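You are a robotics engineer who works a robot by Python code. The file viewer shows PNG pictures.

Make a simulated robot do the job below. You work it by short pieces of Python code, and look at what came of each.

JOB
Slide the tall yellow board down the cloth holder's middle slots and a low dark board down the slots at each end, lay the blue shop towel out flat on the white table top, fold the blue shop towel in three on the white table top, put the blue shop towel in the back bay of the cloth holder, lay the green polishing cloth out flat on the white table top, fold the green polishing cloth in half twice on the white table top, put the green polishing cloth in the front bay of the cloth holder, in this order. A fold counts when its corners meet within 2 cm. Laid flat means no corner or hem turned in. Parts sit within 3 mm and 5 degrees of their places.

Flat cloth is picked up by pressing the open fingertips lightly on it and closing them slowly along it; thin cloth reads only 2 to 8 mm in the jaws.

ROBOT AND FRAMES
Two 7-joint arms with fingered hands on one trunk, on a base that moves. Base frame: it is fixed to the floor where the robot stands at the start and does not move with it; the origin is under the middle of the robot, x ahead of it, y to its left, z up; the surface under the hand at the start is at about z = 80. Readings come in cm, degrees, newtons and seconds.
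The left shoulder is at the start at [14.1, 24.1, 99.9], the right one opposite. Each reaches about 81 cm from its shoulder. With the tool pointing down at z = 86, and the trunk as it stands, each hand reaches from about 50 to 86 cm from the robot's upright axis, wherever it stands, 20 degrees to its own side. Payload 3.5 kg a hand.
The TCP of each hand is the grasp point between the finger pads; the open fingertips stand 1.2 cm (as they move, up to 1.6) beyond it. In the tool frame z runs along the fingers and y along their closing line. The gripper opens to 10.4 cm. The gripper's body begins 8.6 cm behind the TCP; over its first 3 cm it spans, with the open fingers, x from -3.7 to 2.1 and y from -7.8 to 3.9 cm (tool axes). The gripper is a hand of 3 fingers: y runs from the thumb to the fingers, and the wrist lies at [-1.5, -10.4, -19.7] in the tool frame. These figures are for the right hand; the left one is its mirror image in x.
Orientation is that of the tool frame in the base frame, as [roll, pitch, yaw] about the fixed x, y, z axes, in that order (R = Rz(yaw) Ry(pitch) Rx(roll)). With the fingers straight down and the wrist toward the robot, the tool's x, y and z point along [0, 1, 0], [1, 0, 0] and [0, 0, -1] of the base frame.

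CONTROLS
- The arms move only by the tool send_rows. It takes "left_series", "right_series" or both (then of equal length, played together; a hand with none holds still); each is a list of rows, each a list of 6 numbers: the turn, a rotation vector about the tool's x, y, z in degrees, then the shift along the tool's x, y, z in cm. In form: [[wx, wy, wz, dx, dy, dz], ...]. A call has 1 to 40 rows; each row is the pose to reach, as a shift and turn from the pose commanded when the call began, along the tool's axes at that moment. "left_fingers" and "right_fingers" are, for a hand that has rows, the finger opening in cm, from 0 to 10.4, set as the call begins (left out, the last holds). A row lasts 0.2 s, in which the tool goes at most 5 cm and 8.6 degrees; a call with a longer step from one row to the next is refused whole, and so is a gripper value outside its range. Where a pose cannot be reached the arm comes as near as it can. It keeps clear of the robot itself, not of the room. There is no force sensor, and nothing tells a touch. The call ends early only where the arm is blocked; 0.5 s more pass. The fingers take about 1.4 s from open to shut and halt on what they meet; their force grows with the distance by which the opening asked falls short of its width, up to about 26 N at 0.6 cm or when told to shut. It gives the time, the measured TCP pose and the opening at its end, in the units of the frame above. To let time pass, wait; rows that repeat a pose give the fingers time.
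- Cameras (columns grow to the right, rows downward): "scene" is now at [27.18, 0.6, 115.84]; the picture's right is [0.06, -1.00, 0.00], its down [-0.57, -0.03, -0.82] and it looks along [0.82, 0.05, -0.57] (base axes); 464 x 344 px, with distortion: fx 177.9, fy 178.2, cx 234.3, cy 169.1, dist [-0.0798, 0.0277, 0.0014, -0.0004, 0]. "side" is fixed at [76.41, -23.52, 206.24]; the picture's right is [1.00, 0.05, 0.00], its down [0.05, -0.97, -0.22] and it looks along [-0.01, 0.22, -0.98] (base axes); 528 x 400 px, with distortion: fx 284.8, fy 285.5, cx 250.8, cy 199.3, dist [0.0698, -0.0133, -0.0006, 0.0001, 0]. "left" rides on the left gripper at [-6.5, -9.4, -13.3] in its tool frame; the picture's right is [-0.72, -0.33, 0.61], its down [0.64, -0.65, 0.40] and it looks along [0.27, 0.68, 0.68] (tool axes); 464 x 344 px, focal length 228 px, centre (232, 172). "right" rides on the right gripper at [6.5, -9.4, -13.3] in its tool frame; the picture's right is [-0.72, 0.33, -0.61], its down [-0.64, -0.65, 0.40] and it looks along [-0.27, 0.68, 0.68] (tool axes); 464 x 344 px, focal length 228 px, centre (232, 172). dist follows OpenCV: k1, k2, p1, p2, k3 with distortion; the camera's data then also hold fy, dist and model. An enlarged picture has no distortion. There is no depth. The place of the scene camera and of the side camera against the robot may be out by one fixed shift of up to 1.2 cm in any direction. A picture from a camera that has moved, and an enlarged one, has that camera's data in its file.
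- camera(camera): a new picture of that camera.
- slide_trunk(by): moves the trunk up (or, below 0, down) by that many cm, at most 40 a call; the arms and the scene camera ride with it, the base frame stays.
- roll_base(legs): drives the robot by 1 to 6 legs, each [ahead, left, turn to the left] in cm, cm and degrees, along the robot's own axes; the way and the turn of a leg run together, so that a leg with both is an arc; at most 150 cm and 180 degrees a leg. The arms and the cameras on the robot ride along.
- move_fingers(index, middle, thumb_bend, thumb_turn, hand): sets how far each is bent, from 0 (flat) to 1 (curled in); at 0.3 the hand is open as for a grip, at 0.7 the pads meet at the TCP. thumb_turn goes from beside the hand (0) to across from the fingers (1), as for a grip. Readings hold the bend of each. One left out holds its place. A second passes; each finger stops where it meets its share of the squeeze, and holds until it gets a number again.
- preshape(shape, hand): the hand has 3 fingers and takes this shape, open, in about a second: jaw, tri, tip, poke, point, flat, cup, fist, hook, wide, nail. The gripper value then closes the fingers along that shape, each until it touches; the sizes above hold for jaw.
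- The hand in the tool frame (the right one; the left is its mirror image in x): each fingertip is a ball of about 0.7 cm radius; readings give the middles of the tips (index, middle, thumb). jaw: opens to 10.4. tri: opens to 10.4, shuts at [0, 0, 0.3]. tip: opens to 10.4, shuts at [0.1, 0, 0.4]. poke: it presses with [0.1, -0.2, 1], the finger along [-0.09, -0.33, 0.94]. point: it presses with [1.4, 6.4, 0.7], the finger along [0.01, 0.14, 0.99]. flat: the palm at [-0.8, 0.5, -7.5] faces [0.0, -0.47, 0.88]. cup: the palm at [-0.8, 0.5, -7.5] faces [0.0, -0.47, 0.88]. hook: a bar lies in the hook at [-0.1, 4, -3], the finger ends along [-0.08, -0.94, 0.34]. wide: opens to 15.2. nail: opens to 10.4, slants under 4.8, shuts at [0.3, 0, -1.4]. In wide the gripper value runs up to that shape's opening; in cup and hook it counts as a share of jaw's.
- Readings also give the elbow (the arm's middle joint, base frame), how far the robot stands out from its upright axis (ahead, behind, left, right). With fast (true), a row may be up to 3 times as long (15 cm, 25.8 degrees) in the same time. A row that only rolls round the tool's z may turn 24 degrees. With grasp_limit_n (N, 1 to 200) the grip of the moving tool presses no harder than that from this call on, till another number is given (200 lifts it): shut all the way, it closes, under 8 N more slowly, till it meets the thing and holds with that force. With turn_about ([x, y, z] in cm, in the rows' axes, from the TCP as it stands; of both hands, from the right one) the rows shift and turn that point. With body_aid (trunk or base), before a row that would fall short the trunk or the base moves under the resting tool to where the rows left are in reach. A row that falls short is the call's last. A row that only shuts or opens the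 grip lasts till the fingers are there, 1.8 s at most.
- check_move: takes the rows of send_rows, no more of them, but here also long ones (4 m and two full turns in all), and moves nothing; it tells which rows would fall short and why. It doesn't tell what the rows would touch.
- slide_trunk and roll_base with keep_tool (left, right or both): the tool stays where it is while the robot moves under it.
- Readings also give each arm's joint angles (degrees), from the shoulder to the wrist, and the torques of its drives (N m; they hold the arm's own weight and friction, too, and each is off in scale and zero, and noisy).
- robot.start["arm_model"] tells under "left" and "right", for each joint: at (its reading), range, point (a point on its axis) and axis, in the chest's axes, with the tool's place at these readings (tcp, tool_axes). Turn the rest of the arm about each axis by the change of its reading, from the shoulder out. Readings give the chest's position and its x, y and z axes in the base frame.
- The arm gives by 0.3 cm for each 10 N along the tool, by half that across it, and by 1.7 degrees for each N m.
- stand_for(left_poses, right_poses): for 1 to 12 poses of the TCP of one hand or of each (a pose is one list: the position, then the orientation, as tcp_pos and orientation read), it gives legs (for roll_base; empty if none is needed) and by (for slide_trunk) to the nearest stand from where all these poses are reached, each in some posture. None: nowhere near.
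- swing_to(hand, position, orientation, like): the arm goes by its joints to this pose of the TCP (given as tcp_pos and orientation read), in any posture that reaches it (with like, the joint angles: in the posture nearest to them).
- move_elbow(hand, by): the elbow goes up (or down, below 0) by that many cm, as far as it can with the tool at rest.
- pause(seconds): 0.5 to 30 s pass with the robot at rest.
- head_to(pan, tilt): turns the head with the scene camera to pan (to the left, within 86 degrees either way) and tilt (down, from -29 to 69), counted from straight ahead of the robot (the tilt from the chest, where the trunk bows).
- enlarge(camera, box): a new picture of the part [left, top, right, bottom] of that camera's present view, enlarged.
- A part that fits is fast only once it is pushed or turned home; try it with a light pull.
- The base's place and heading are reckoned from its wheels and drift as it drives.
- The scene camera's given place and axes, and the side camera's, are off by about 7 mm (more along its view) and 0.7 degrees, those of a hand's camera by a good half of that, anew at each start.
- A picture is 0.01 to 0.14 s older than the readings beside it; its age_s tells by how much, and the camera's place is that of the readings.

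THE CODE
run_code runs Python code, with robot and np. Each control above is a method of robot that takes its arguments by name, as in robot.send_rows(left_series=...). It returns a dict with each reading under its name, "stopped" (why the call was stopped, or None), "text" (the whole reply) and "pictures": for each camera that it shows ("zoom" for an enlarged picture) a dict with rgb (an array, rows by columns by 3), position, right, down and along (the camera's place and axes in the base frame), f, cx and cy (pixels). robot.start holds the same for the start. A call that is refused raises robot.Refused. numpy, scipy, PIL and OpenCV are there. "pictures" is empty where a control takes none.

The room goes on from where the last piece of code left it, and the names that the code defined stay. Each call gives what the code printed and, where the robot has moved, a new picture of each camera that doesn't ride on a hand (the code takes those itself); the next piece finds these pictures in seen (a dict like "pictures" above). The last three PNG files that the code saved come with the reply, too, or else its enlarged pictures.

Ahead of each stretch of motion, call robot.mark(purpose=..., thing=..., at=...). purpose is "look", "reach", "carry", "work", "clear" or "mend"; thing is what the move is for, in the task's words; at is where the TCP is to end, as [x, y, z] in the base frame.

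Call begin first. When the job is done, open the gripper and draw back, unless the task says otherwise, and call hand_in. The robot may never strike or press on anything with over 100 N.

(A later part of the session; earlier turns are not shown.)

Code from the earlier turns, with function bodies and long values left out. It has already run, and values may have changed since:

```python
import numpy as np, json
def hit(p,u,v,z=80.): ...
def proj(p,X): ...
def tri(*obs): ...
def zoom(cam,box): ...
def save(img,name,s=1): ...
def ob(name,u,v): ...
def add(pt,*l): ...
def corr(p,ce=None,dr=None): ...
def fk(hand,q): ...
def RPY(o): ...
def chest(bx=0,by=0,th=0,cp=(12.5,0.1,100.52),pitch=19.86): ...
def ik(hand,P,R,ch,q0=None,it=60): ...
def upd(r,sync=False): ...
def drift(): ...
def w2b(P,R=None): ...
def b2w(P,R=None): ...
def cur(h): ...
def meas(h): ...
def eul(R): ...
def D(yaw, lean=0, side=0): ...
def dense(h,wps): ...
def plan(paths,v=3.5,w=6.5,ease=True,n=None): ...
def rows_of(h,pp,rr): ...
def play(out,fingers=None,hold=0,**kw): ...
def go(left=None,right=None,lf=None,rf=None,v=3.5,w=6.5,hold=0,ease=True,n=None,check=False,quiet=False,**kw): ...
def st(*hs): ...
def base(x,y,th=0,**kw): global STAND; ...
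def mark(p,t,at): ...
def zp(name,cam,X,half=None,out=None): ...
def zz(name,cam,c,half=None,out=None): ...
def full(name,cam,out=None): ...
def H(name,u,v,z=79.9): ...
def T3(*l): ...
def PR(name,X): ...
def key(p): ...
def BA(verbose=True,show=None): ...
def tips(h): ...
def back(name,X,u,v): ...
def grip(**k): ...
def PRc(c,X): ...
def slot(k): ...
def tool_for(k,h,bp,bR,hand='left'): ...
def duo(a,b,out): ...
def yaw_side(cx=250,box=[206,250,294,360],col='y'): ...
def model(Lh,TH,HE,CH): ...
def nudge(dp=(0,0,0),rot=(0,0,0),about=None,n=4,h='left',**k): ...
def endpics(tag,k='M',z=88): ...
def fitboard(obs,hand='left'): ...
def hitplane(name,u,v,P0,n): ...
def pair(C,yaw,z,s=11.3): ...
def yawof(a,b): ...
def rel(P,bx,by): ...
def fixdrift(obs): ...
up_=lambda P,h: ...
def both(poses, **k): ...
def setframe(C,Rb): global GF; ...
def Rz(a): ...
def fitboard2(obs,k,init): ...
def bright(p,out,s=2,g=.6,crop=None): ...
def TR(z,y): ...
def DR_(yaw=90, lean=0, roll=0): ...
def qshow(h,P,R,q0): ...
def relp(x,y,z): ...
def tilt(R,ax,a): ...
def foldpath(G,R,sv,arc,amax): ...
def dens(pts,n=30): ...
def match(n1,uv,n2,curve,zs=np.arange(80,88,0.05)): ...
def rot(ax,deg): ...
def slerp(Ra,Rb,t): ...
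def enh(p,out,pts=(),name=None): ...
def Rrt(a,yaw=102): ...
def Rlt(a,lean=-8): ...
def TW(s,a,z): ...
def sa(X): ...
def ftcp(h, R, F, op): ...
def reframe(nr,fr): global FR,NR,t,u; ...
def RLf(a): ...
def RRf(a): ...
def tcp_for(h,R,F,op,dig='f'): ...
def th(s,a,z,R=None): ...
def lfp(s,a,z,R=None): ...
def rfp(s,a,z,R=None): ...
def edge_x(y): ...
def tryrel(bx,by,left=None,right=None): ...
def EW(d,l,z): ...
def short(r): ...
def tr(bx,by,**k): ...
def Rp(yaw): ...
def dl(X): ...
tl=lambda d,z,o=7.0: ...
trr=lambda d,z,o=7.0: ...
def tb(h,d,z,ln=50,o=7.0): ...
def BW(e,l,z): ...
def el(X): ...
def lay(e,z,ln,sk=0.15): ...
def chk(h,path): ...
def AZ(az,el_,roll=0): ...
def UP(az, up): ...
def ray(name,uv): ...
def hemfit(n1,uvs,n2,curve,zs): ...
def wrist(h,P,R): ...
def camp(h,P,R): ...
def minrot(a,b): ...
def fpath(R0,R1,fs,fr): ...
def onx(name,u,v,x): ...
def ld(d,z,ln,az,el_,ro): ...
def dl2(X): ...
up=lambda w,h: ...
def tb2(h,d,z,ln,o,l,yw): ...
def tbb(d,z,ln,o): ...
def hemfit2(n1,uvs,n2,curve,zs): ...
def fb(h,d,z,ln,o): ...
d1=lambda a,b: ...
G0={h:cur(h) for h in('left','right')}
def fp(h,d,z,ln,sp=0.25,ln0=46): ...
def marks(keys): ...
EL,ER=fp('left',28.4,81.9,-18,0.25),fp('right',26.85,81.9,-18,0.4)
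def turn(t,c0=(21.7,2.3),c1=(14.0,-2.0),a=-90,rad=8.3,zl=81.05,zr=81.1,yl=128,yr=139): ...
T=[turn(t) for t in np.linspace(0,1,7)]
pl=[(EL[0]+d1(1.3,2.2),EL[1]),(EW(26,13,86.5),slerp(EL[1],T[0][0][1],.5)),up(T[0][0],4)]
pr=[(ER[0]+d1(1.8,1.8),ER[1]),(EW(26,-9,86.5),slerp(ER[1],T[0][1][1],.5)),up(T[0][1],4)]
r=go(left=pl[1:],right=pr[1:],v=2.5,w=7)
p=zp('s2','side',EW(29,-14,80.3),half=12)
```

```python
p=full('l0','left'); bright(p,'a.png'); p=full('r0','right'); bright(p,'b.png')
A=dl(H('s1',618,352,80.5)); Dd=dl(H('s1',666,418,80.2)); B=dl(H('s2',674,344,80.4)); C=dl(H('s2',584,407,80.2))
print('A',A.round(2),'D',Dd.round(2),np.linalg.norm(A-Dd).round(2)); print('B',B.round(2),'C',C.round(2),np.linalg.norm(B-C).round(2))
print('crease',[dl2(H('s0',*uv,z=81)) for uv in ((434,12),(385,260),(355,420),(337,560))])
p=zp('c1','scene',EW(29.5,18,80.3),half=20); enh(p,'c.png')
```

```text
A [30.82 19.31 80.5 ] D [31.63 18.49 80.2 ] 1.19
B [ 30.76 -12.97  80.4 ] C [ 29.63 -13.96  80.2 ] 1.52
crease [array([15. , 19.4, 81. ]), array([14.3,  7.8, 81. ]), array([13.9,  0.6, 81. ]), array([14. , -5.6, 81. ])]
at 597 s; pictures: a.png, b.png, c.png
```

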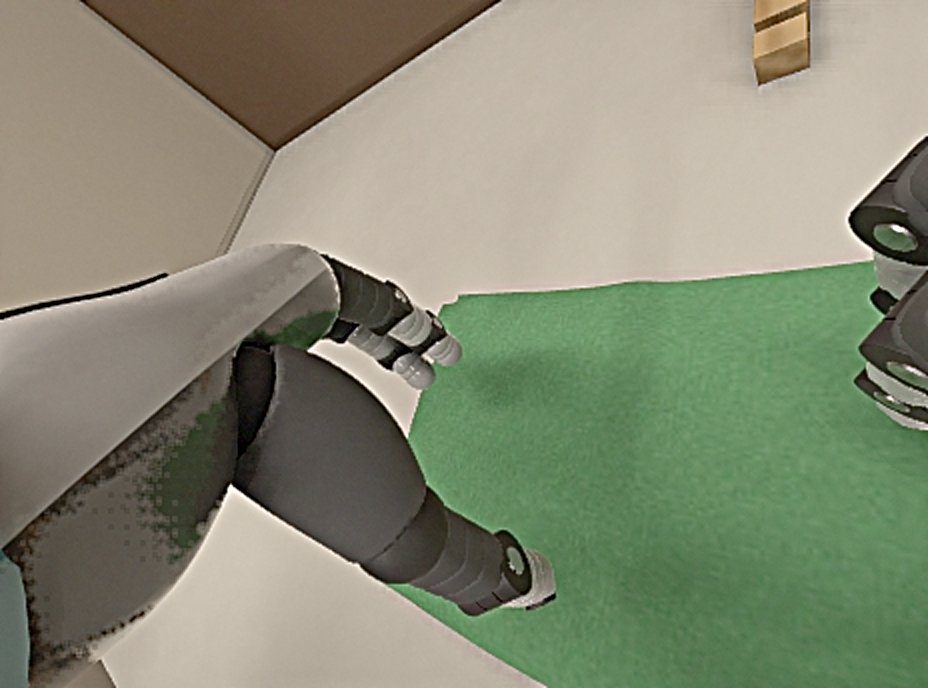

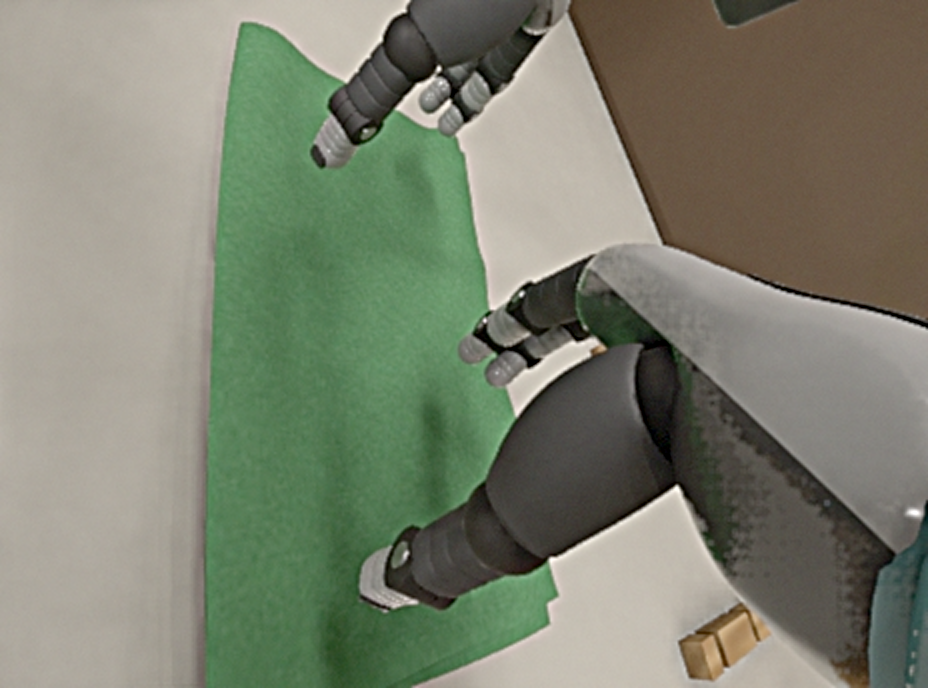

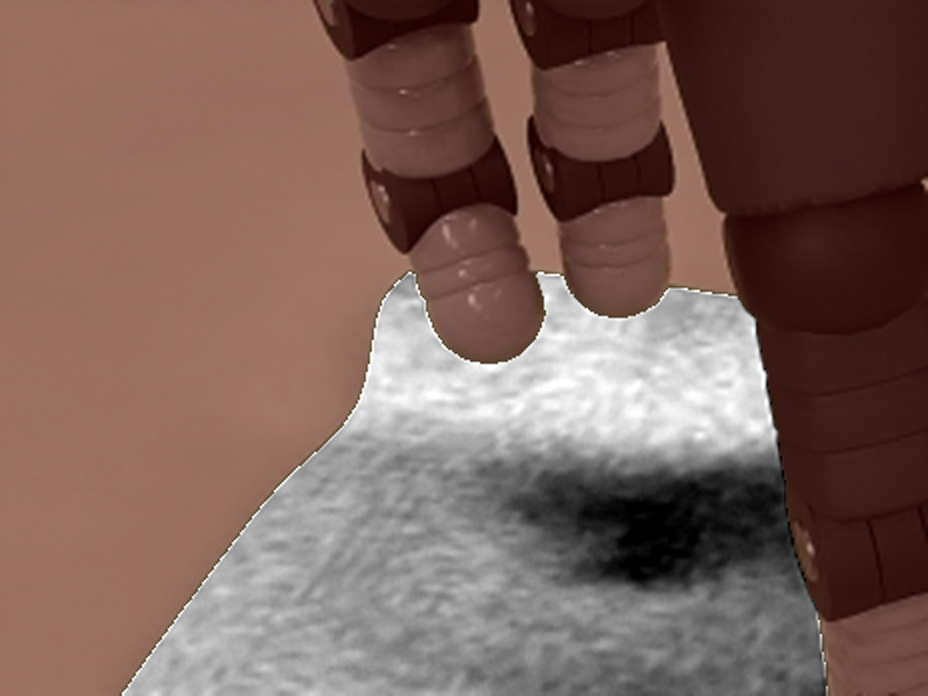

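```python
def turn(t,c0=(22.5,2.7),c1=(14.0,-2.0),a=-89.5,a0=-1.7,zl=81.02,zr=81.1,yl=128,yr=139):
    rad=8.3+0.3*min(1,4*t)
    c=np.array(c0)*(1-t)+np.array(c1)*t; th=np.radians(a0+a*t); u=np.array([-np.sin(th),np.cos(th)])
    return (EW(*(c+u*rad),zl),D(yl+a*t)),(EW(*(c-u*rad),zr),D(yr+a*t))
T=[turn(t) for t in np.linspace(0,1,13)]
r=go(left=[up(T[0][0],1.5),T[0][0]],right=[up(T[0][1],1.5),T[0][1]],v=1.4,quiet=True); print(r['stopped'])
for h in('left','right'): print([dl2(t) for t in tips(h)])
mark('work','green polishing cloth',T[-1][1][0])
r=go(left=[t[0] for t in T[1:7]],right=[t[1] for t in T[1:7]],v=1.6,w=4.5); print(r['stopped'])
for h in('left','right'): print([dl2(t) for t in tips(h)])
p=zp('s0','side',np.array([72,8,81]),half=50); bright(p,'a.png')
p=zp('c0','scene',np.array([70,7,82]),half=90); bright(p,'b.png')
```

```text
None
[array([26.8, 13.6, 80.8]), array([25.8, 15. , 80.9]), array([19. ,  7.6, 80.8])]
[array([24.8, -1.4, 80.8]), array([26.1, -2.3, 80.9]), array([19.2, -9.6, 80.9])]
left t 601.3 [78.94 12.58 81.22] [179.7    0.    83.34] err [ 0.17 -0.06  0.2 ] [-0.04 -0.3   0.09] w 8.45 q [113  28 -94  86  62 -66  59] elb [ 50.  39. 102.]
right t 601.3 [65.58  1.66 81.23] [179.6   -0.2   94.34] err [0.03 0.02 0.13] [ 0.23 -0.38  0.09] w 6.21 q [112  17 -91 108  55 -86  87] elb [ 52. -27. 101.]
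None
[array([29.4,  5.4, 80.8]), array([29.7,  7.1, 80.8]), array([19.6,  6.5, 80.9])]
[array([15.6, -4.5, 80.8]), array([16. , -6. , 80.9]), array([ 8.3, -6.2, 81. ])]
at 601 s; pictures: scene, side, a.png, b.png
```

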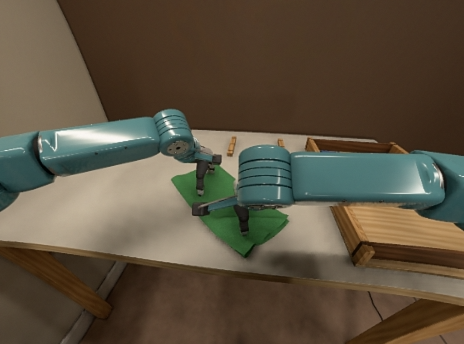

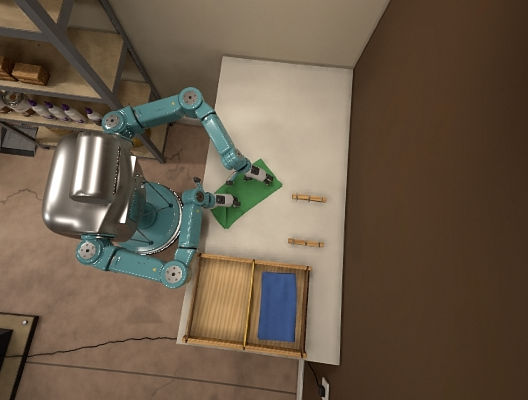

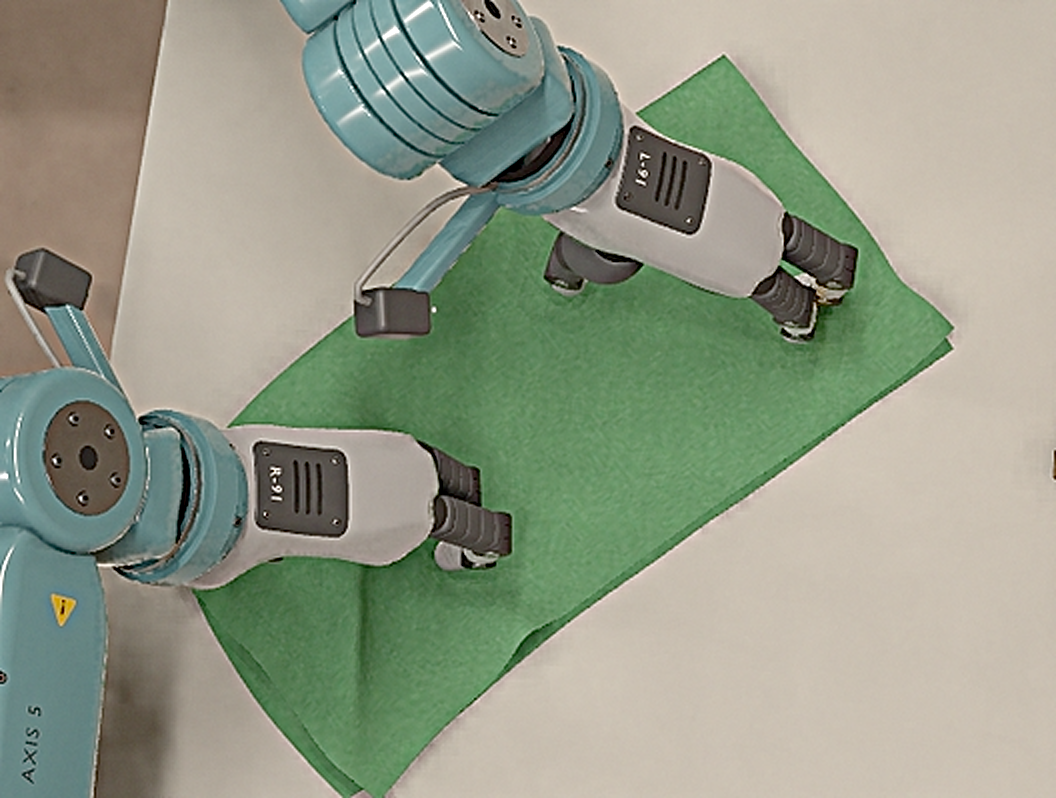

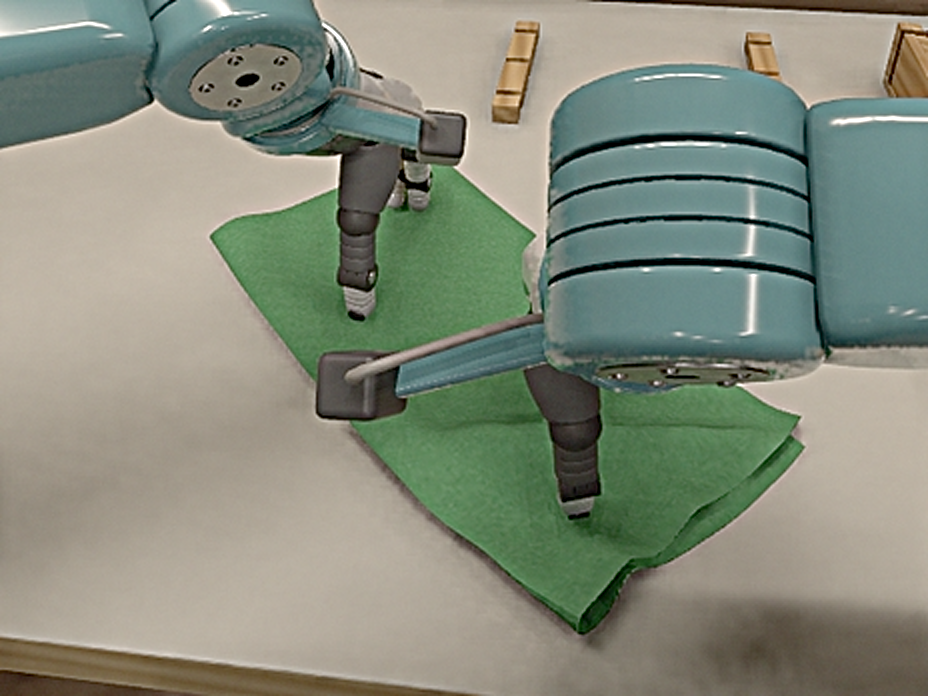

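```python
T=[turn(t,zr=81.3,zl=81.05) for t in np.linspace(0,1,13)]
r=go(left=[t[0] for t in T[6:]],right=[t[1] for t in T[6:]],v=1.6,w=4.5); print(r['stopped'])
for h in('left','right'): print([dl2(t) for t in tips(h)])
p=zp('s0','side',np.array([67,6,81]),half=50); bright(p,'a.png')
p=zp('c0','scene',np.array([65,6,81]),half=100); bright(p,'b.png')
p=full('r0','right'); bright(p,'c.png')
```

```text
left t 604.4 [76.49  4.39 81.1 ] [179.5    0.1   38.54] err [0.16 0.06 0.05] [-0.45 -0.23  0.04] w 8.43 q [109  23 -88  76  86 -55   4] elb [ 51.  36. 100.]
right t 604.4 [59.16  5.89 81.26] [179.9   -0.1   49.54] err [-0.04  0.06 -0.04] [ 0.01 -0.14  0.04] w 8.36 q [ 120   -7  -97   95   75 -109  138] elb [ 51. -14. 105.]
None
[array([25.6, -6.1, 80.7]), array([27. , -5. , 80.8]), array([19.3,  1.7, 80.8])]
[array([ 9.7, -4.2, 80.9]), array([ 8.6, -5.7, 80.9]), array([ 1.3,  1.4, 80.9])]
at 605 s; pictures: scene, side, a.png, b.png, c.png
```

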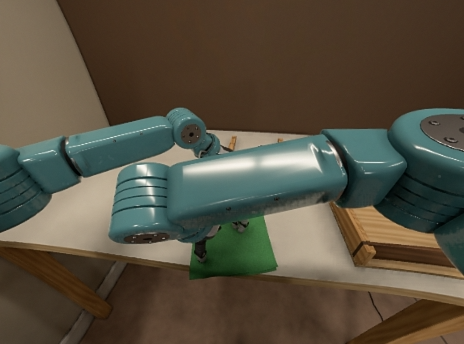

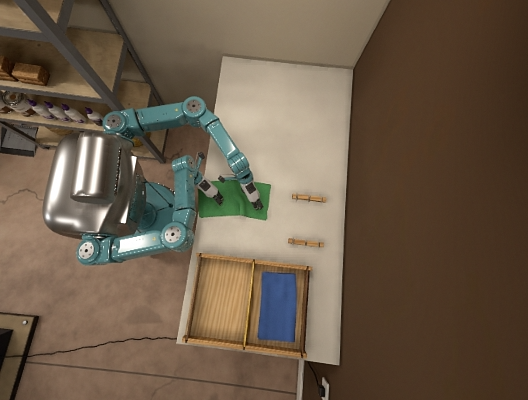

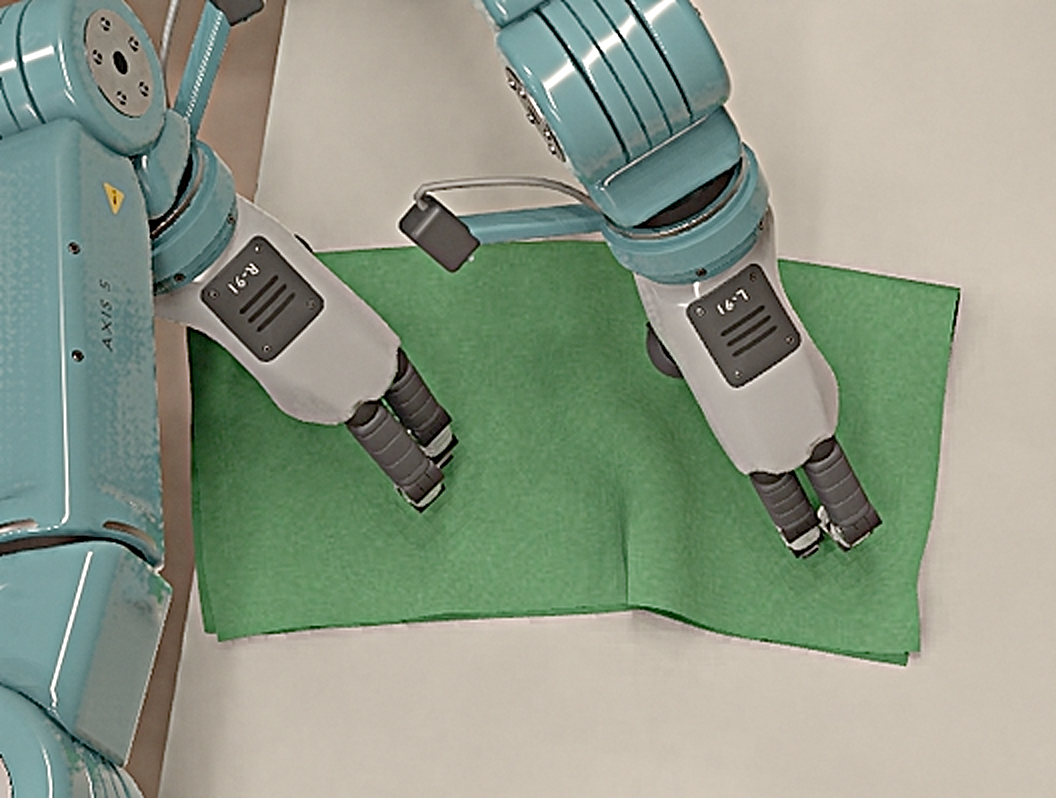

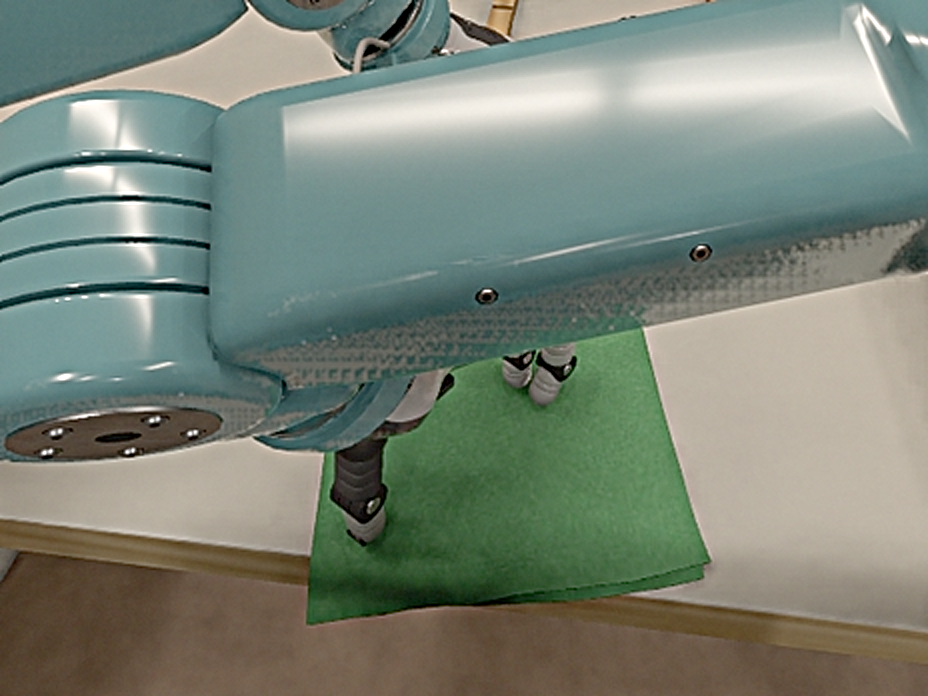

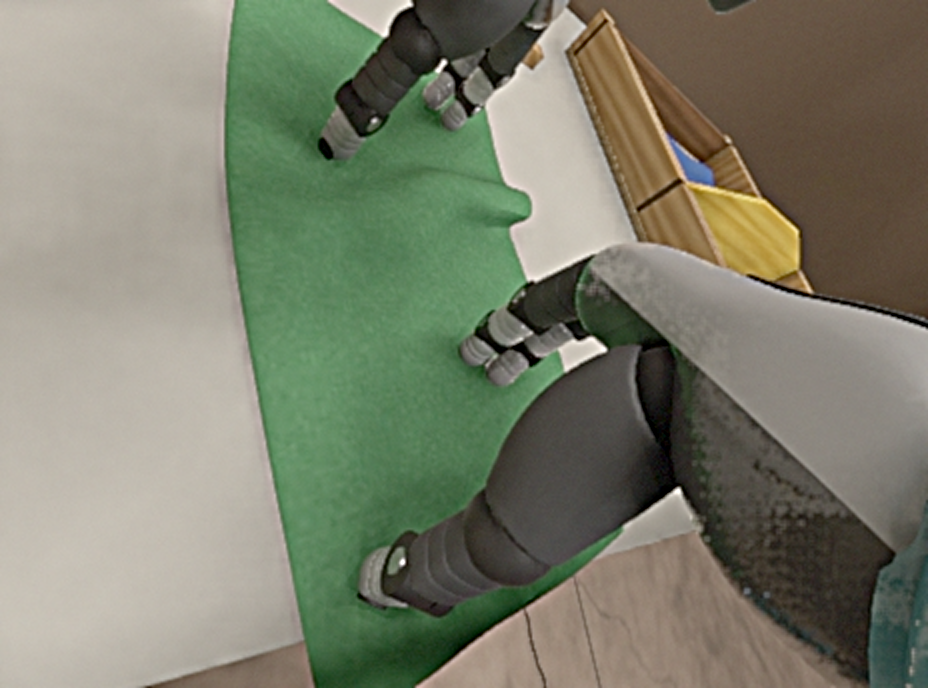

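```python
for nm,uv,z in (('far crease',(960,289),80.8),('A',(920,652),80.4),('D',(907,666),80.2),('B',(218,641),80.4),('C',(204,631),80.2),('buckle',(635,606),82),('hem',(720,636),80.3),('hem',(480,616),80.3),('cr',(780,260),81),('cr',(520,241),81),('cr',(320,253),81)): print(nm,dl2(H('s0',*uv,z=z)))
for nm,uv,z in (('near crease',(307,625),80.2),('near crease',(307,625),80.8),('B',(709,562),80.4),('C',(703,579),80.2),('cr',(322,460),81)): print(nm,dl2(H('c0',*uv,z=z)))
```

```text
far crease [30.9  5.6 80.8]
A [ 30.8 -10.2  80.4]
D [ 30.3 -10.8  80.2]
B [  1.4 -13.1  80.4]
C [  0.7 -12.8  80.2]
buckle [18.7 -9.9 82. ]
hem [ 22.3 -10.5  80.3]
hem [ 12.2 -10.8  80.3]
cr [23.  6. 81.]
cr [11.8  5.5 81. ]
cr [ 3.3  4.  81. ]
near crease [-2.8  3.  80.2]
near crease [-3.   2.9 80.8]
B [  1.4 -13.   80.4]
C [  0.7 -12.7  80.2]
cr [ 3.7  4.4 81. ]
at 605 s; pictures: none, as the robot has not moved
```

```python
Pr,Rr_=cur('right'); piv=EW(14,5.8,0)
def sw(a,z,tl):
    M=rot([0,0,1],a); P=piv+M@(Pr*[1,1,0]-piv)+[0,0,z]; return (P,M@Rr_@RPY([tl,0,0]))
pth=[sw(0,81.18,0.7),sw(-5,81.18,0.7),sw(-11,81.18,0.7)]
print(pth[0][1][:,1],chk('right',pth))
if chk('right',pth).startswith('every'):
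    mark('work','green polishing cloth',pth[-1][0])
    r=go(right=pth,n=7); print(r['stopped']); print([dl2(t) for t in tips('right')])
    p=zp('s0','side',np.array([67,6,81]),half=50); bright(p,'a.png')
    p=zp('c0','scene',np.array([58,6,80]),half=70); bright(p,'b.png')
    p=full('r0','right'); bright(p,'c.png')
```

```text
[ 0.76 -0.65 -0.01] every row is in reach
right t 606.5 [58.03  7.52 81.18] [180.     0.1   38.34] err [-0.   -0.17  0.  ] [-0.61 -0.36 -0.16] w 8.36 q [ 119  -13  -97   86   80 -113  146] elb [ 50. -11. 104.]
None
[array([ 7.9, -3.5, 80.8]), array([ 6.5, -4.7, 80.8]), array([ 0.7,  3.6, 80.8])]
at 607 s; pictures: scene, side, a.png, b.png, c.png
```

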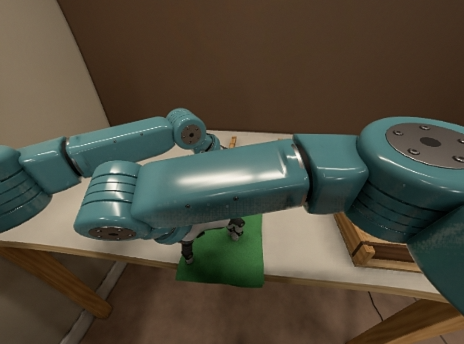

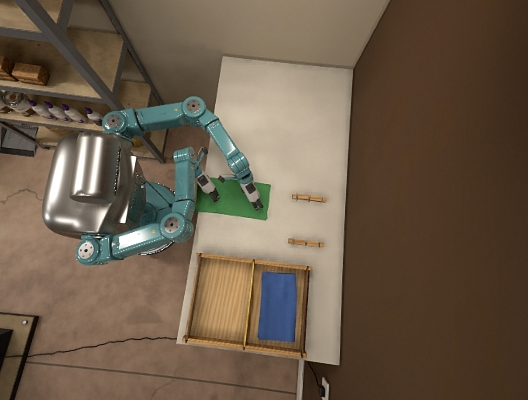

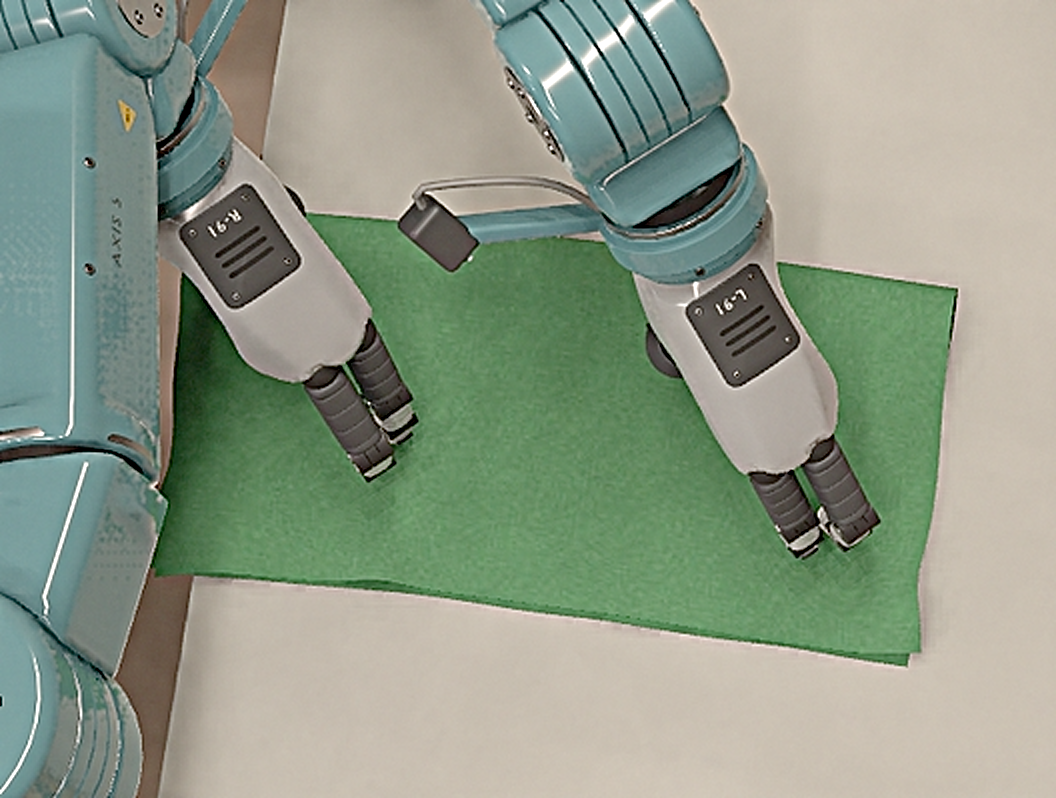

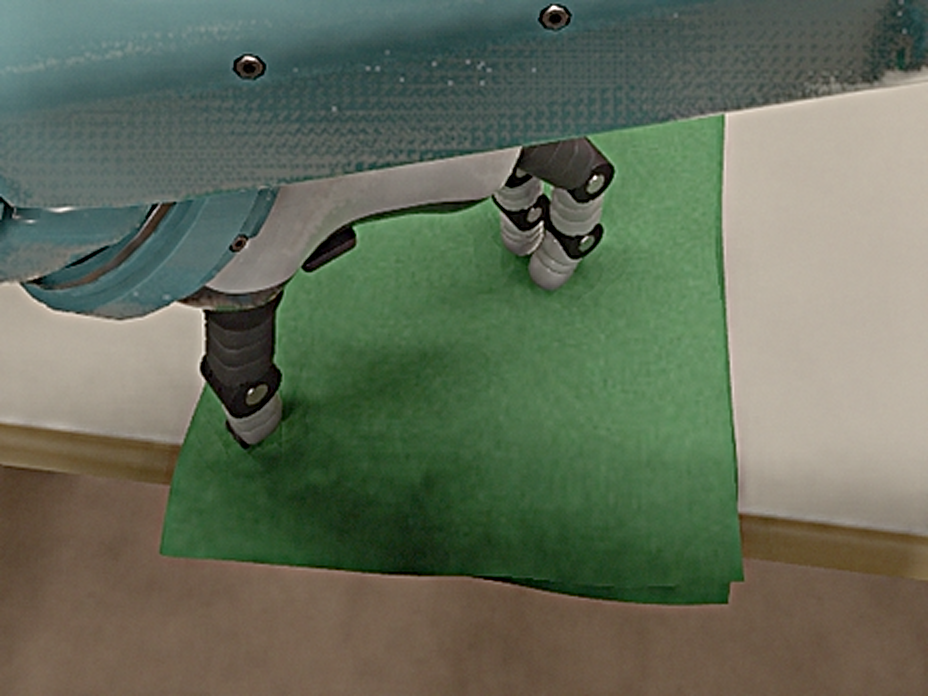

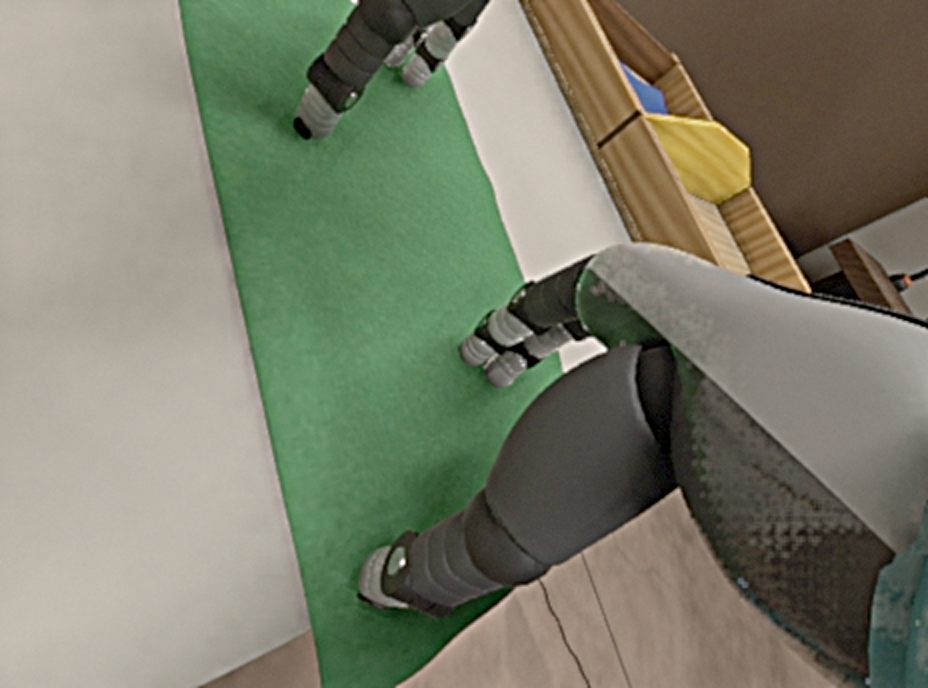

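```python
lL,lR,yw=3.3,-8.0,20
Pl,Rl_=cur('left'); Pr,Rr_=cur('right')
HL,HR=(EW(11.5,3.0,85.5),D(66.2,18)),(EW(11.5,-7.7,85.5),D(106.2,18))
pl=[(Pl+[0,0,2.5],Rl_),(EW(19,1.5,85.5),slerp(Rl_,HL[1],.4)),HL]
pr=[(Pr+[0,0,2.5],Rr_),(EW(7.5,-5,85.5),slerp(Rr_,HR[1],.6)),HR]
r=go(left=pl,right=pr,check=True)
TP=[tbb(*t,5) for t in [(-4.6,80.8,29),(-4.8,78.0,42),(-3.5,76.7,49),(-1.35,76.7,50),(-1.7,79.9,50)]]
print(tr(-2,3,left=[t[0] for t in TP],right=[t[1] for t in TP]))
if r['text'].startswith('every row'):
    mark('reach','green polishing cloth',TP[-1][1][0])
    r=go(left=pl,right=pr,lf=5,rf=5,v=2.8,w=7); print(r['stopped'])
    r=base(-2.1,2.9,0); print(r['stopped'])
    marks(['K1','HB'])
    p=zp('s0','side',np.array([67,6,81]),half=50); bright(p,'c.png')
```

```text
check 14 every row is in reach
left fingertips at the last pose, as now bent (base frame): [[68.6, 9.9, 86.6], [69.3, 11.5, 86.7], [60.1, 14.1, 83.7]]
right fingertips at the last pose, as now bent (base frame): [[68.3, 3.6, 86.6], [68.9, 2.0, 86.6], [59.4, 0.3, 83.6]]
every row is in reach
left t 609.9 [65.75 10.39 85.4 ] [161.8    0.2   66.34] err [ 0.15  0.16 -0.1 ] [-0.26 -0.1   0.14] w 5.0 q [110  47 -88 132  40 -68  72] elb [ 45.  47. 100.]
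right t 609.9 [64.94 -0.32 85.62] [161.8    0.1  106.04] err [0.04 0.13 0.12] [-0.04 -0.22 -0.16] w 5.02 q [ 130   26 -108  126   41  -71   99] elb [ 49. -31. 109.]
None
base [-2.82, 3.4, -0.0] chest [9.1, 3.3, 100.75]
None
K1 472.91667651816385 342.0658334491468
HB 454.21865640115334 348.7068669560367
at 611 s; pictures: scene, side, a.png, b.png, c.png
```

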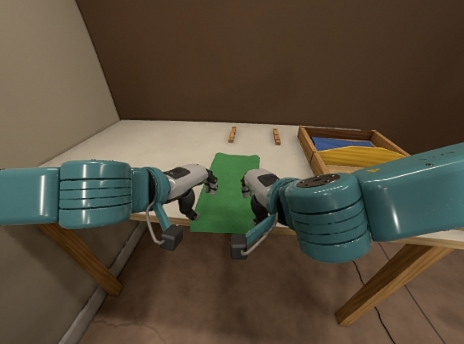

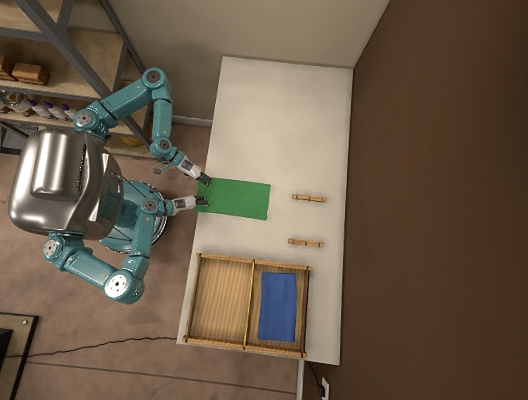

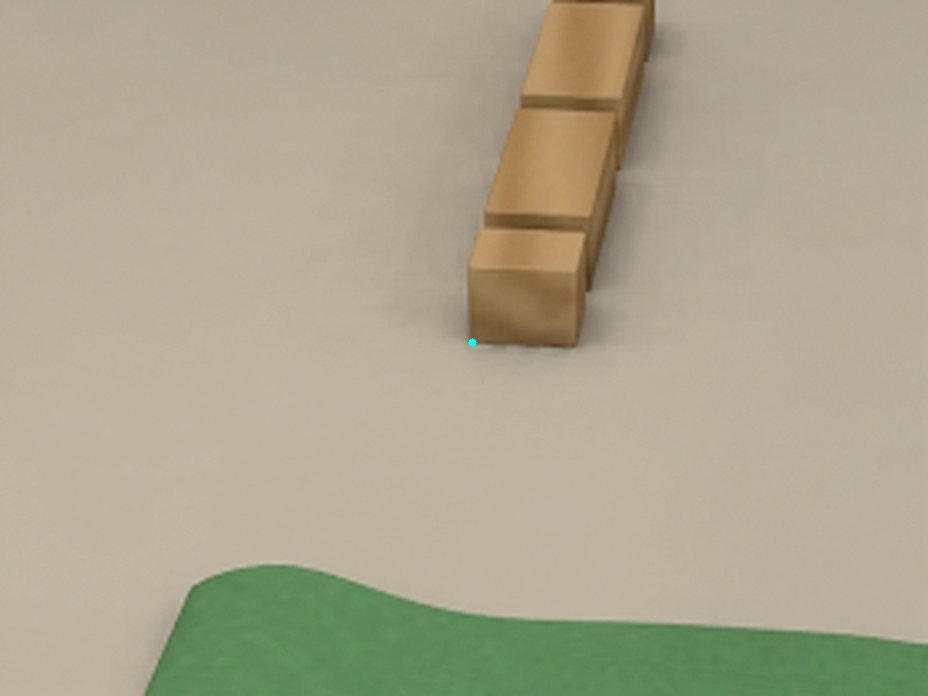

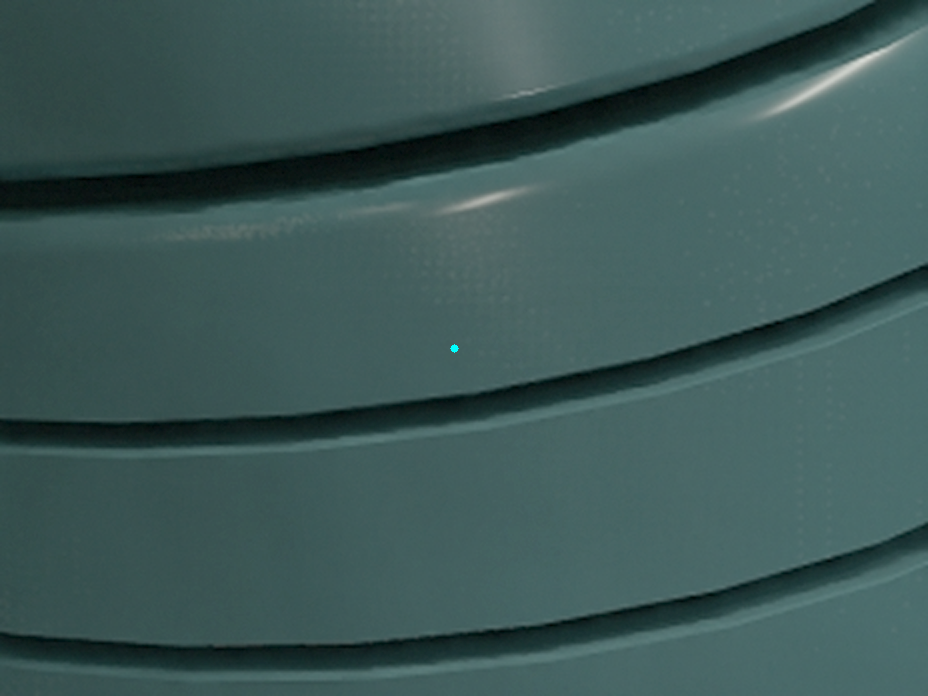

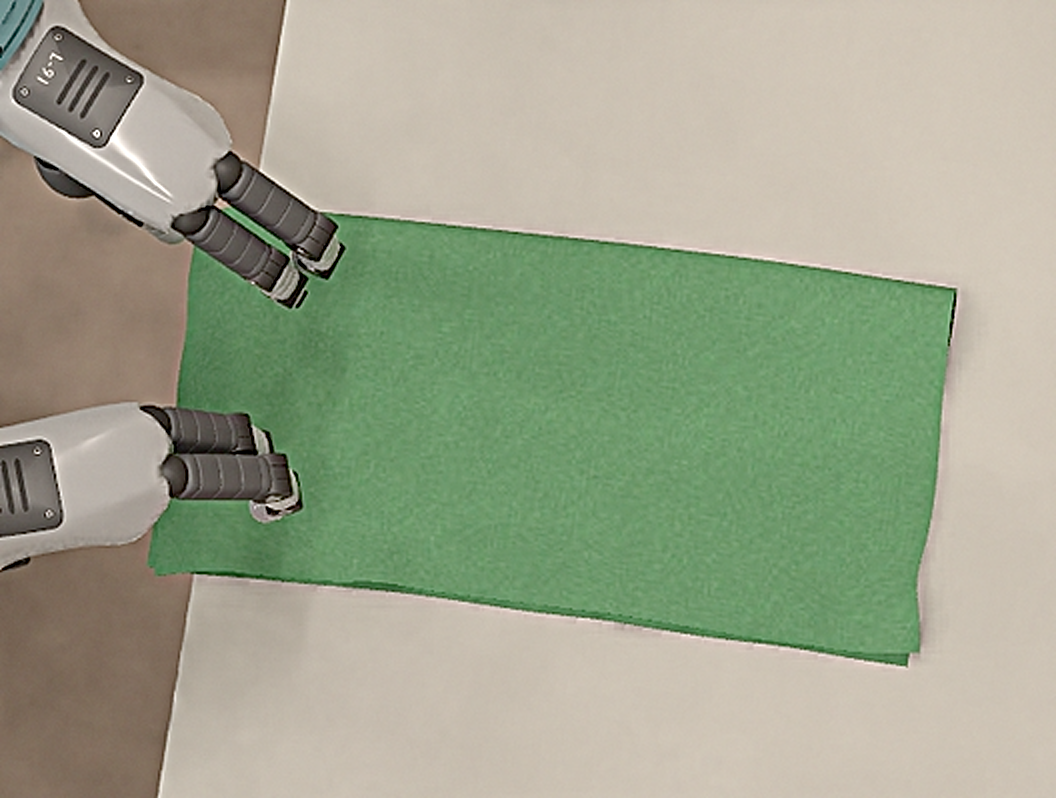

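```python
fixdrift([('K1','mK1',470,342),('K2','mK1',576,346)])
p=zp('c0','scene',EW(-2,-2,79.5),half=42); bright(p,'a.png')
p=zp('l1','left',EW(-2,-3,79.5),half=110); bright(p,'b.png')
p=zp('r1','right',EW(-2,-3,79.5),half=110); bright(p,'c.png')
for nm,uv,z in (('far crease',(957,289),80.8),('A',(920,652),80.4),('D',(907,666),80.2),('B',(157,575),79.6),('C',(148,567),79.3),('cr',(340,213),81)): print(nm,dl2(H('s0',*uv,z=z)))
```

```text
drift [ 0.81 -1.9  -1.47] [ 0.3 -0.2 -0.3  0.2 -0.   0.1 -0.2]
far crease [30.8  5.6 80.8]
A [ 30.8 -10.2  80.4]
D [ 30.3 -10.8  80.2]
B [ -1.8 -10.5  79.6]
C [ -2.3 -10.2  79.3]
cr [ 3.9  5.9 81. ]
at 611 s; pictures: a.png, b.png, c.png
```

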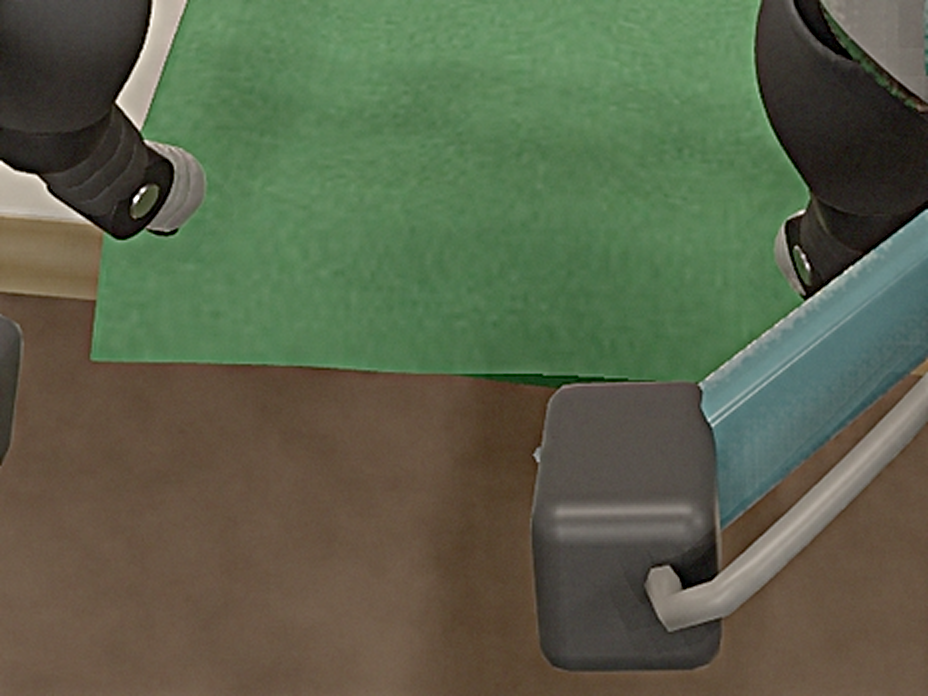

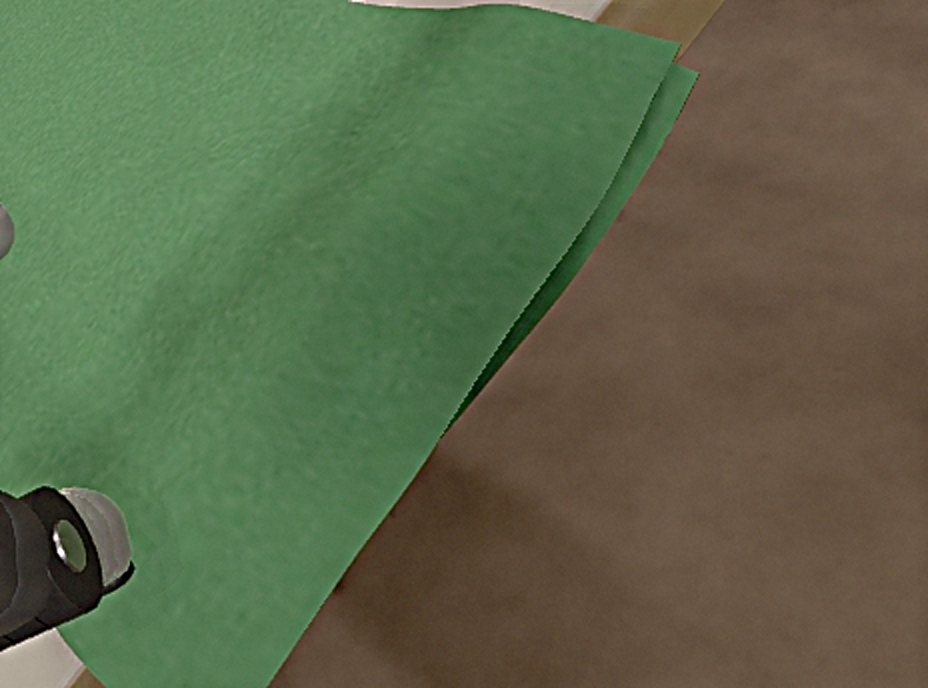

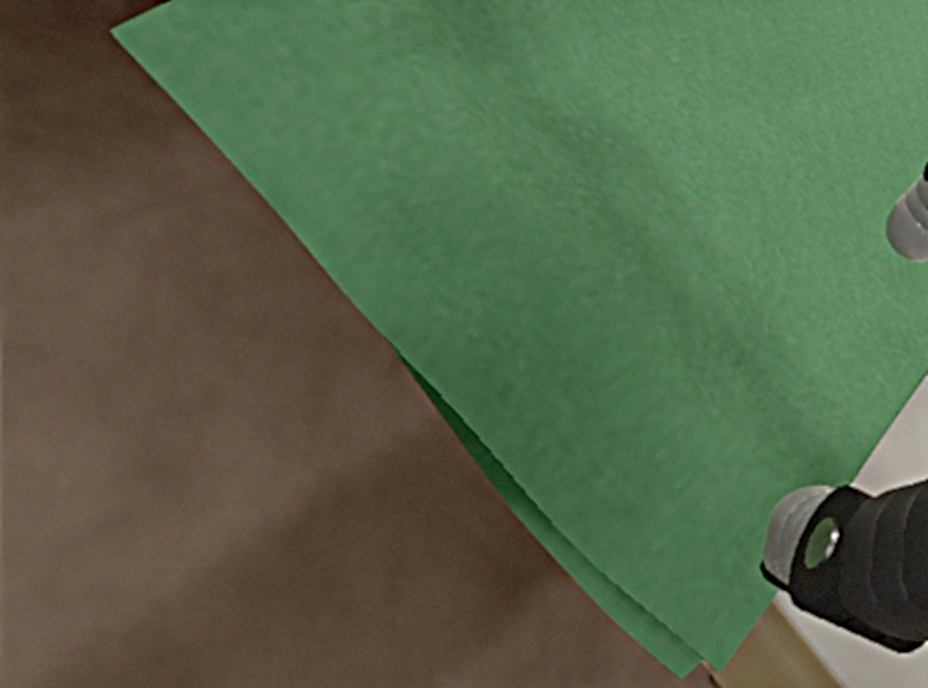

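```python
for nm,o in (('B',(('l1',682,43),('r1',720,671),('s0',157,575))),('C',(('l1',700,73),('r1',683,680),('s0',148,567))),('crease',(('c0',91,360),('r1',110,32)))):
    X,res=T3(*o); print(nm,dl2(X),np.round(res,2))
hemfit2('r1',[(640,645),(590,595),(530,530),(470,455),(400,355),(300,238),(200,128)],'l1',[(700,73),(670,135),(620,215),(570,290),(500,370),(440,440),(360,555),(270,686)],np.arange(77,82,.05))
```

```text
B [ -1.8 -10.5  79.3] [0.23 0.26 0.08]
C [ -2.3 -10.2  79. ] [0.26 0.26 0.07]
crease [-1.8  6.6 77.2] [0.12 0.12]
(640, 645) 16.9 [-1.2 -9.7 77. ]
(590, 595) 17.7 [-1.4 -8.3 77. ]
(530, 530) 17.1 [-1.5 -6.5 77. ]
(470, 455) 15.4 [-3.1 -4.8 79.2]
(400, 355) 12.2 [-4.9 -3.2 82. ]
(300, 238) 16.0 [-1.4  1.1 77. ]
(200, 128) 17.3 [-1.6  4.1 77. ]
at 611 s; pictures: none, as the robot has not moved
```

```python
hemfit2('c0',[(200,363),(300,367),(400,373),(470,376)],'s0',[(193,250),(190,275),(186,310),(181,360),(178,400)],np.arange(76,82,.05))
print([dl2(H('c0',91,360,z)).tolist() for z in (78,79,80,81)])
print([dl2(H('r1',110,32,z)).tolist() for z in (78,79,80,81)])
print({h:[dl2(t) for t in tips(h)] for h in G0})
```

```text
(200, 363) 0.1 [-2.6  3.7 78.8]
(300, 367) 0.5 [-2.5  1.5 78.9]
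(400, 373) 0.3 [-2.4 -0.6 78.8]
(470, 376) 0.4 [-2.3 -2.1 78.8]
[[-2.2, 6.3, 78.0], [-2.9, 6.0, 79.0], [-3.6, 5.6, 80.0], [-4.2, 5.2, 81.0]]
[[-2.5, 6.0, 78.0], [-3.2, 5.2, 79.0], [-3.9, 4.5, 80.0], [-4.6, 3.8, 81.0]]
{'left': [array([ 3.3,  0.7, 86.2]), array([ 3.9,  2.3, 86.2]), array([-2.3,  3.6, 84.3])], 'right': [array([ 3.2, -6.7, 86.1]), array([ 3.9, -8.2, 86.2]), array([-2.3, -9.3, 84.3])]}
at 611 s; pictures: none, as the robot has not moved
```

```python
lL,lR,yw=3.5,-7.9,20
TP=[tbb(*t,5.5) for t in [(-4.9,81.0,30),(-5.0,78.0,42),(-3.7,76.6,49),(-1.3,76.6,50)]]
r=go(left=[t[0] for t in TP],right=[t[1] for t in TP],lf=5.5,rf=5.5,v=1.8,w=5); print(r['stopped'])
for h in('left','right'): print([dl2(t) for t in tips(h)])
p=zp('l1','left',EW(-1.5,lL,78.5),half=70); bright(p,'a.png')
p=zp('r1','right',EW(-1.5,lR,78.5),half=70); bright(p,'b.png')
```

```text
left t 614.1 [54.69 10.84 79.47] [130.1    0.1   66.23] err [-0.09  0.1  -0.02] [-0.05  0.13  0.03] w 5.38 q [ 82  52 -98 133 -34 -63  98] elb [30. 50. 90.]
right t 614.1 [54.06  0.71 79.41] [130.     0.3  106.23] err [-0.05 -0.07 -0.08] [-0.29 -0.08  0.03] w 5.38 q [ 108   21 -124  127  -20  -93  116] elb [ 40. -29.  98.]
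None
[array([ 2.8,  1.4, 81.8]), array([ 3.3,  3. , 81.8]), array([-1.4,  3.6, 76.6])]
[array([ 2.8, -5.8, 81.8]), array([ 3.3, -7.5, 81.8]), array([-1.2, -8. , 76.5])]
at 614 s; pictures: scene, side, a.png, b.png
```

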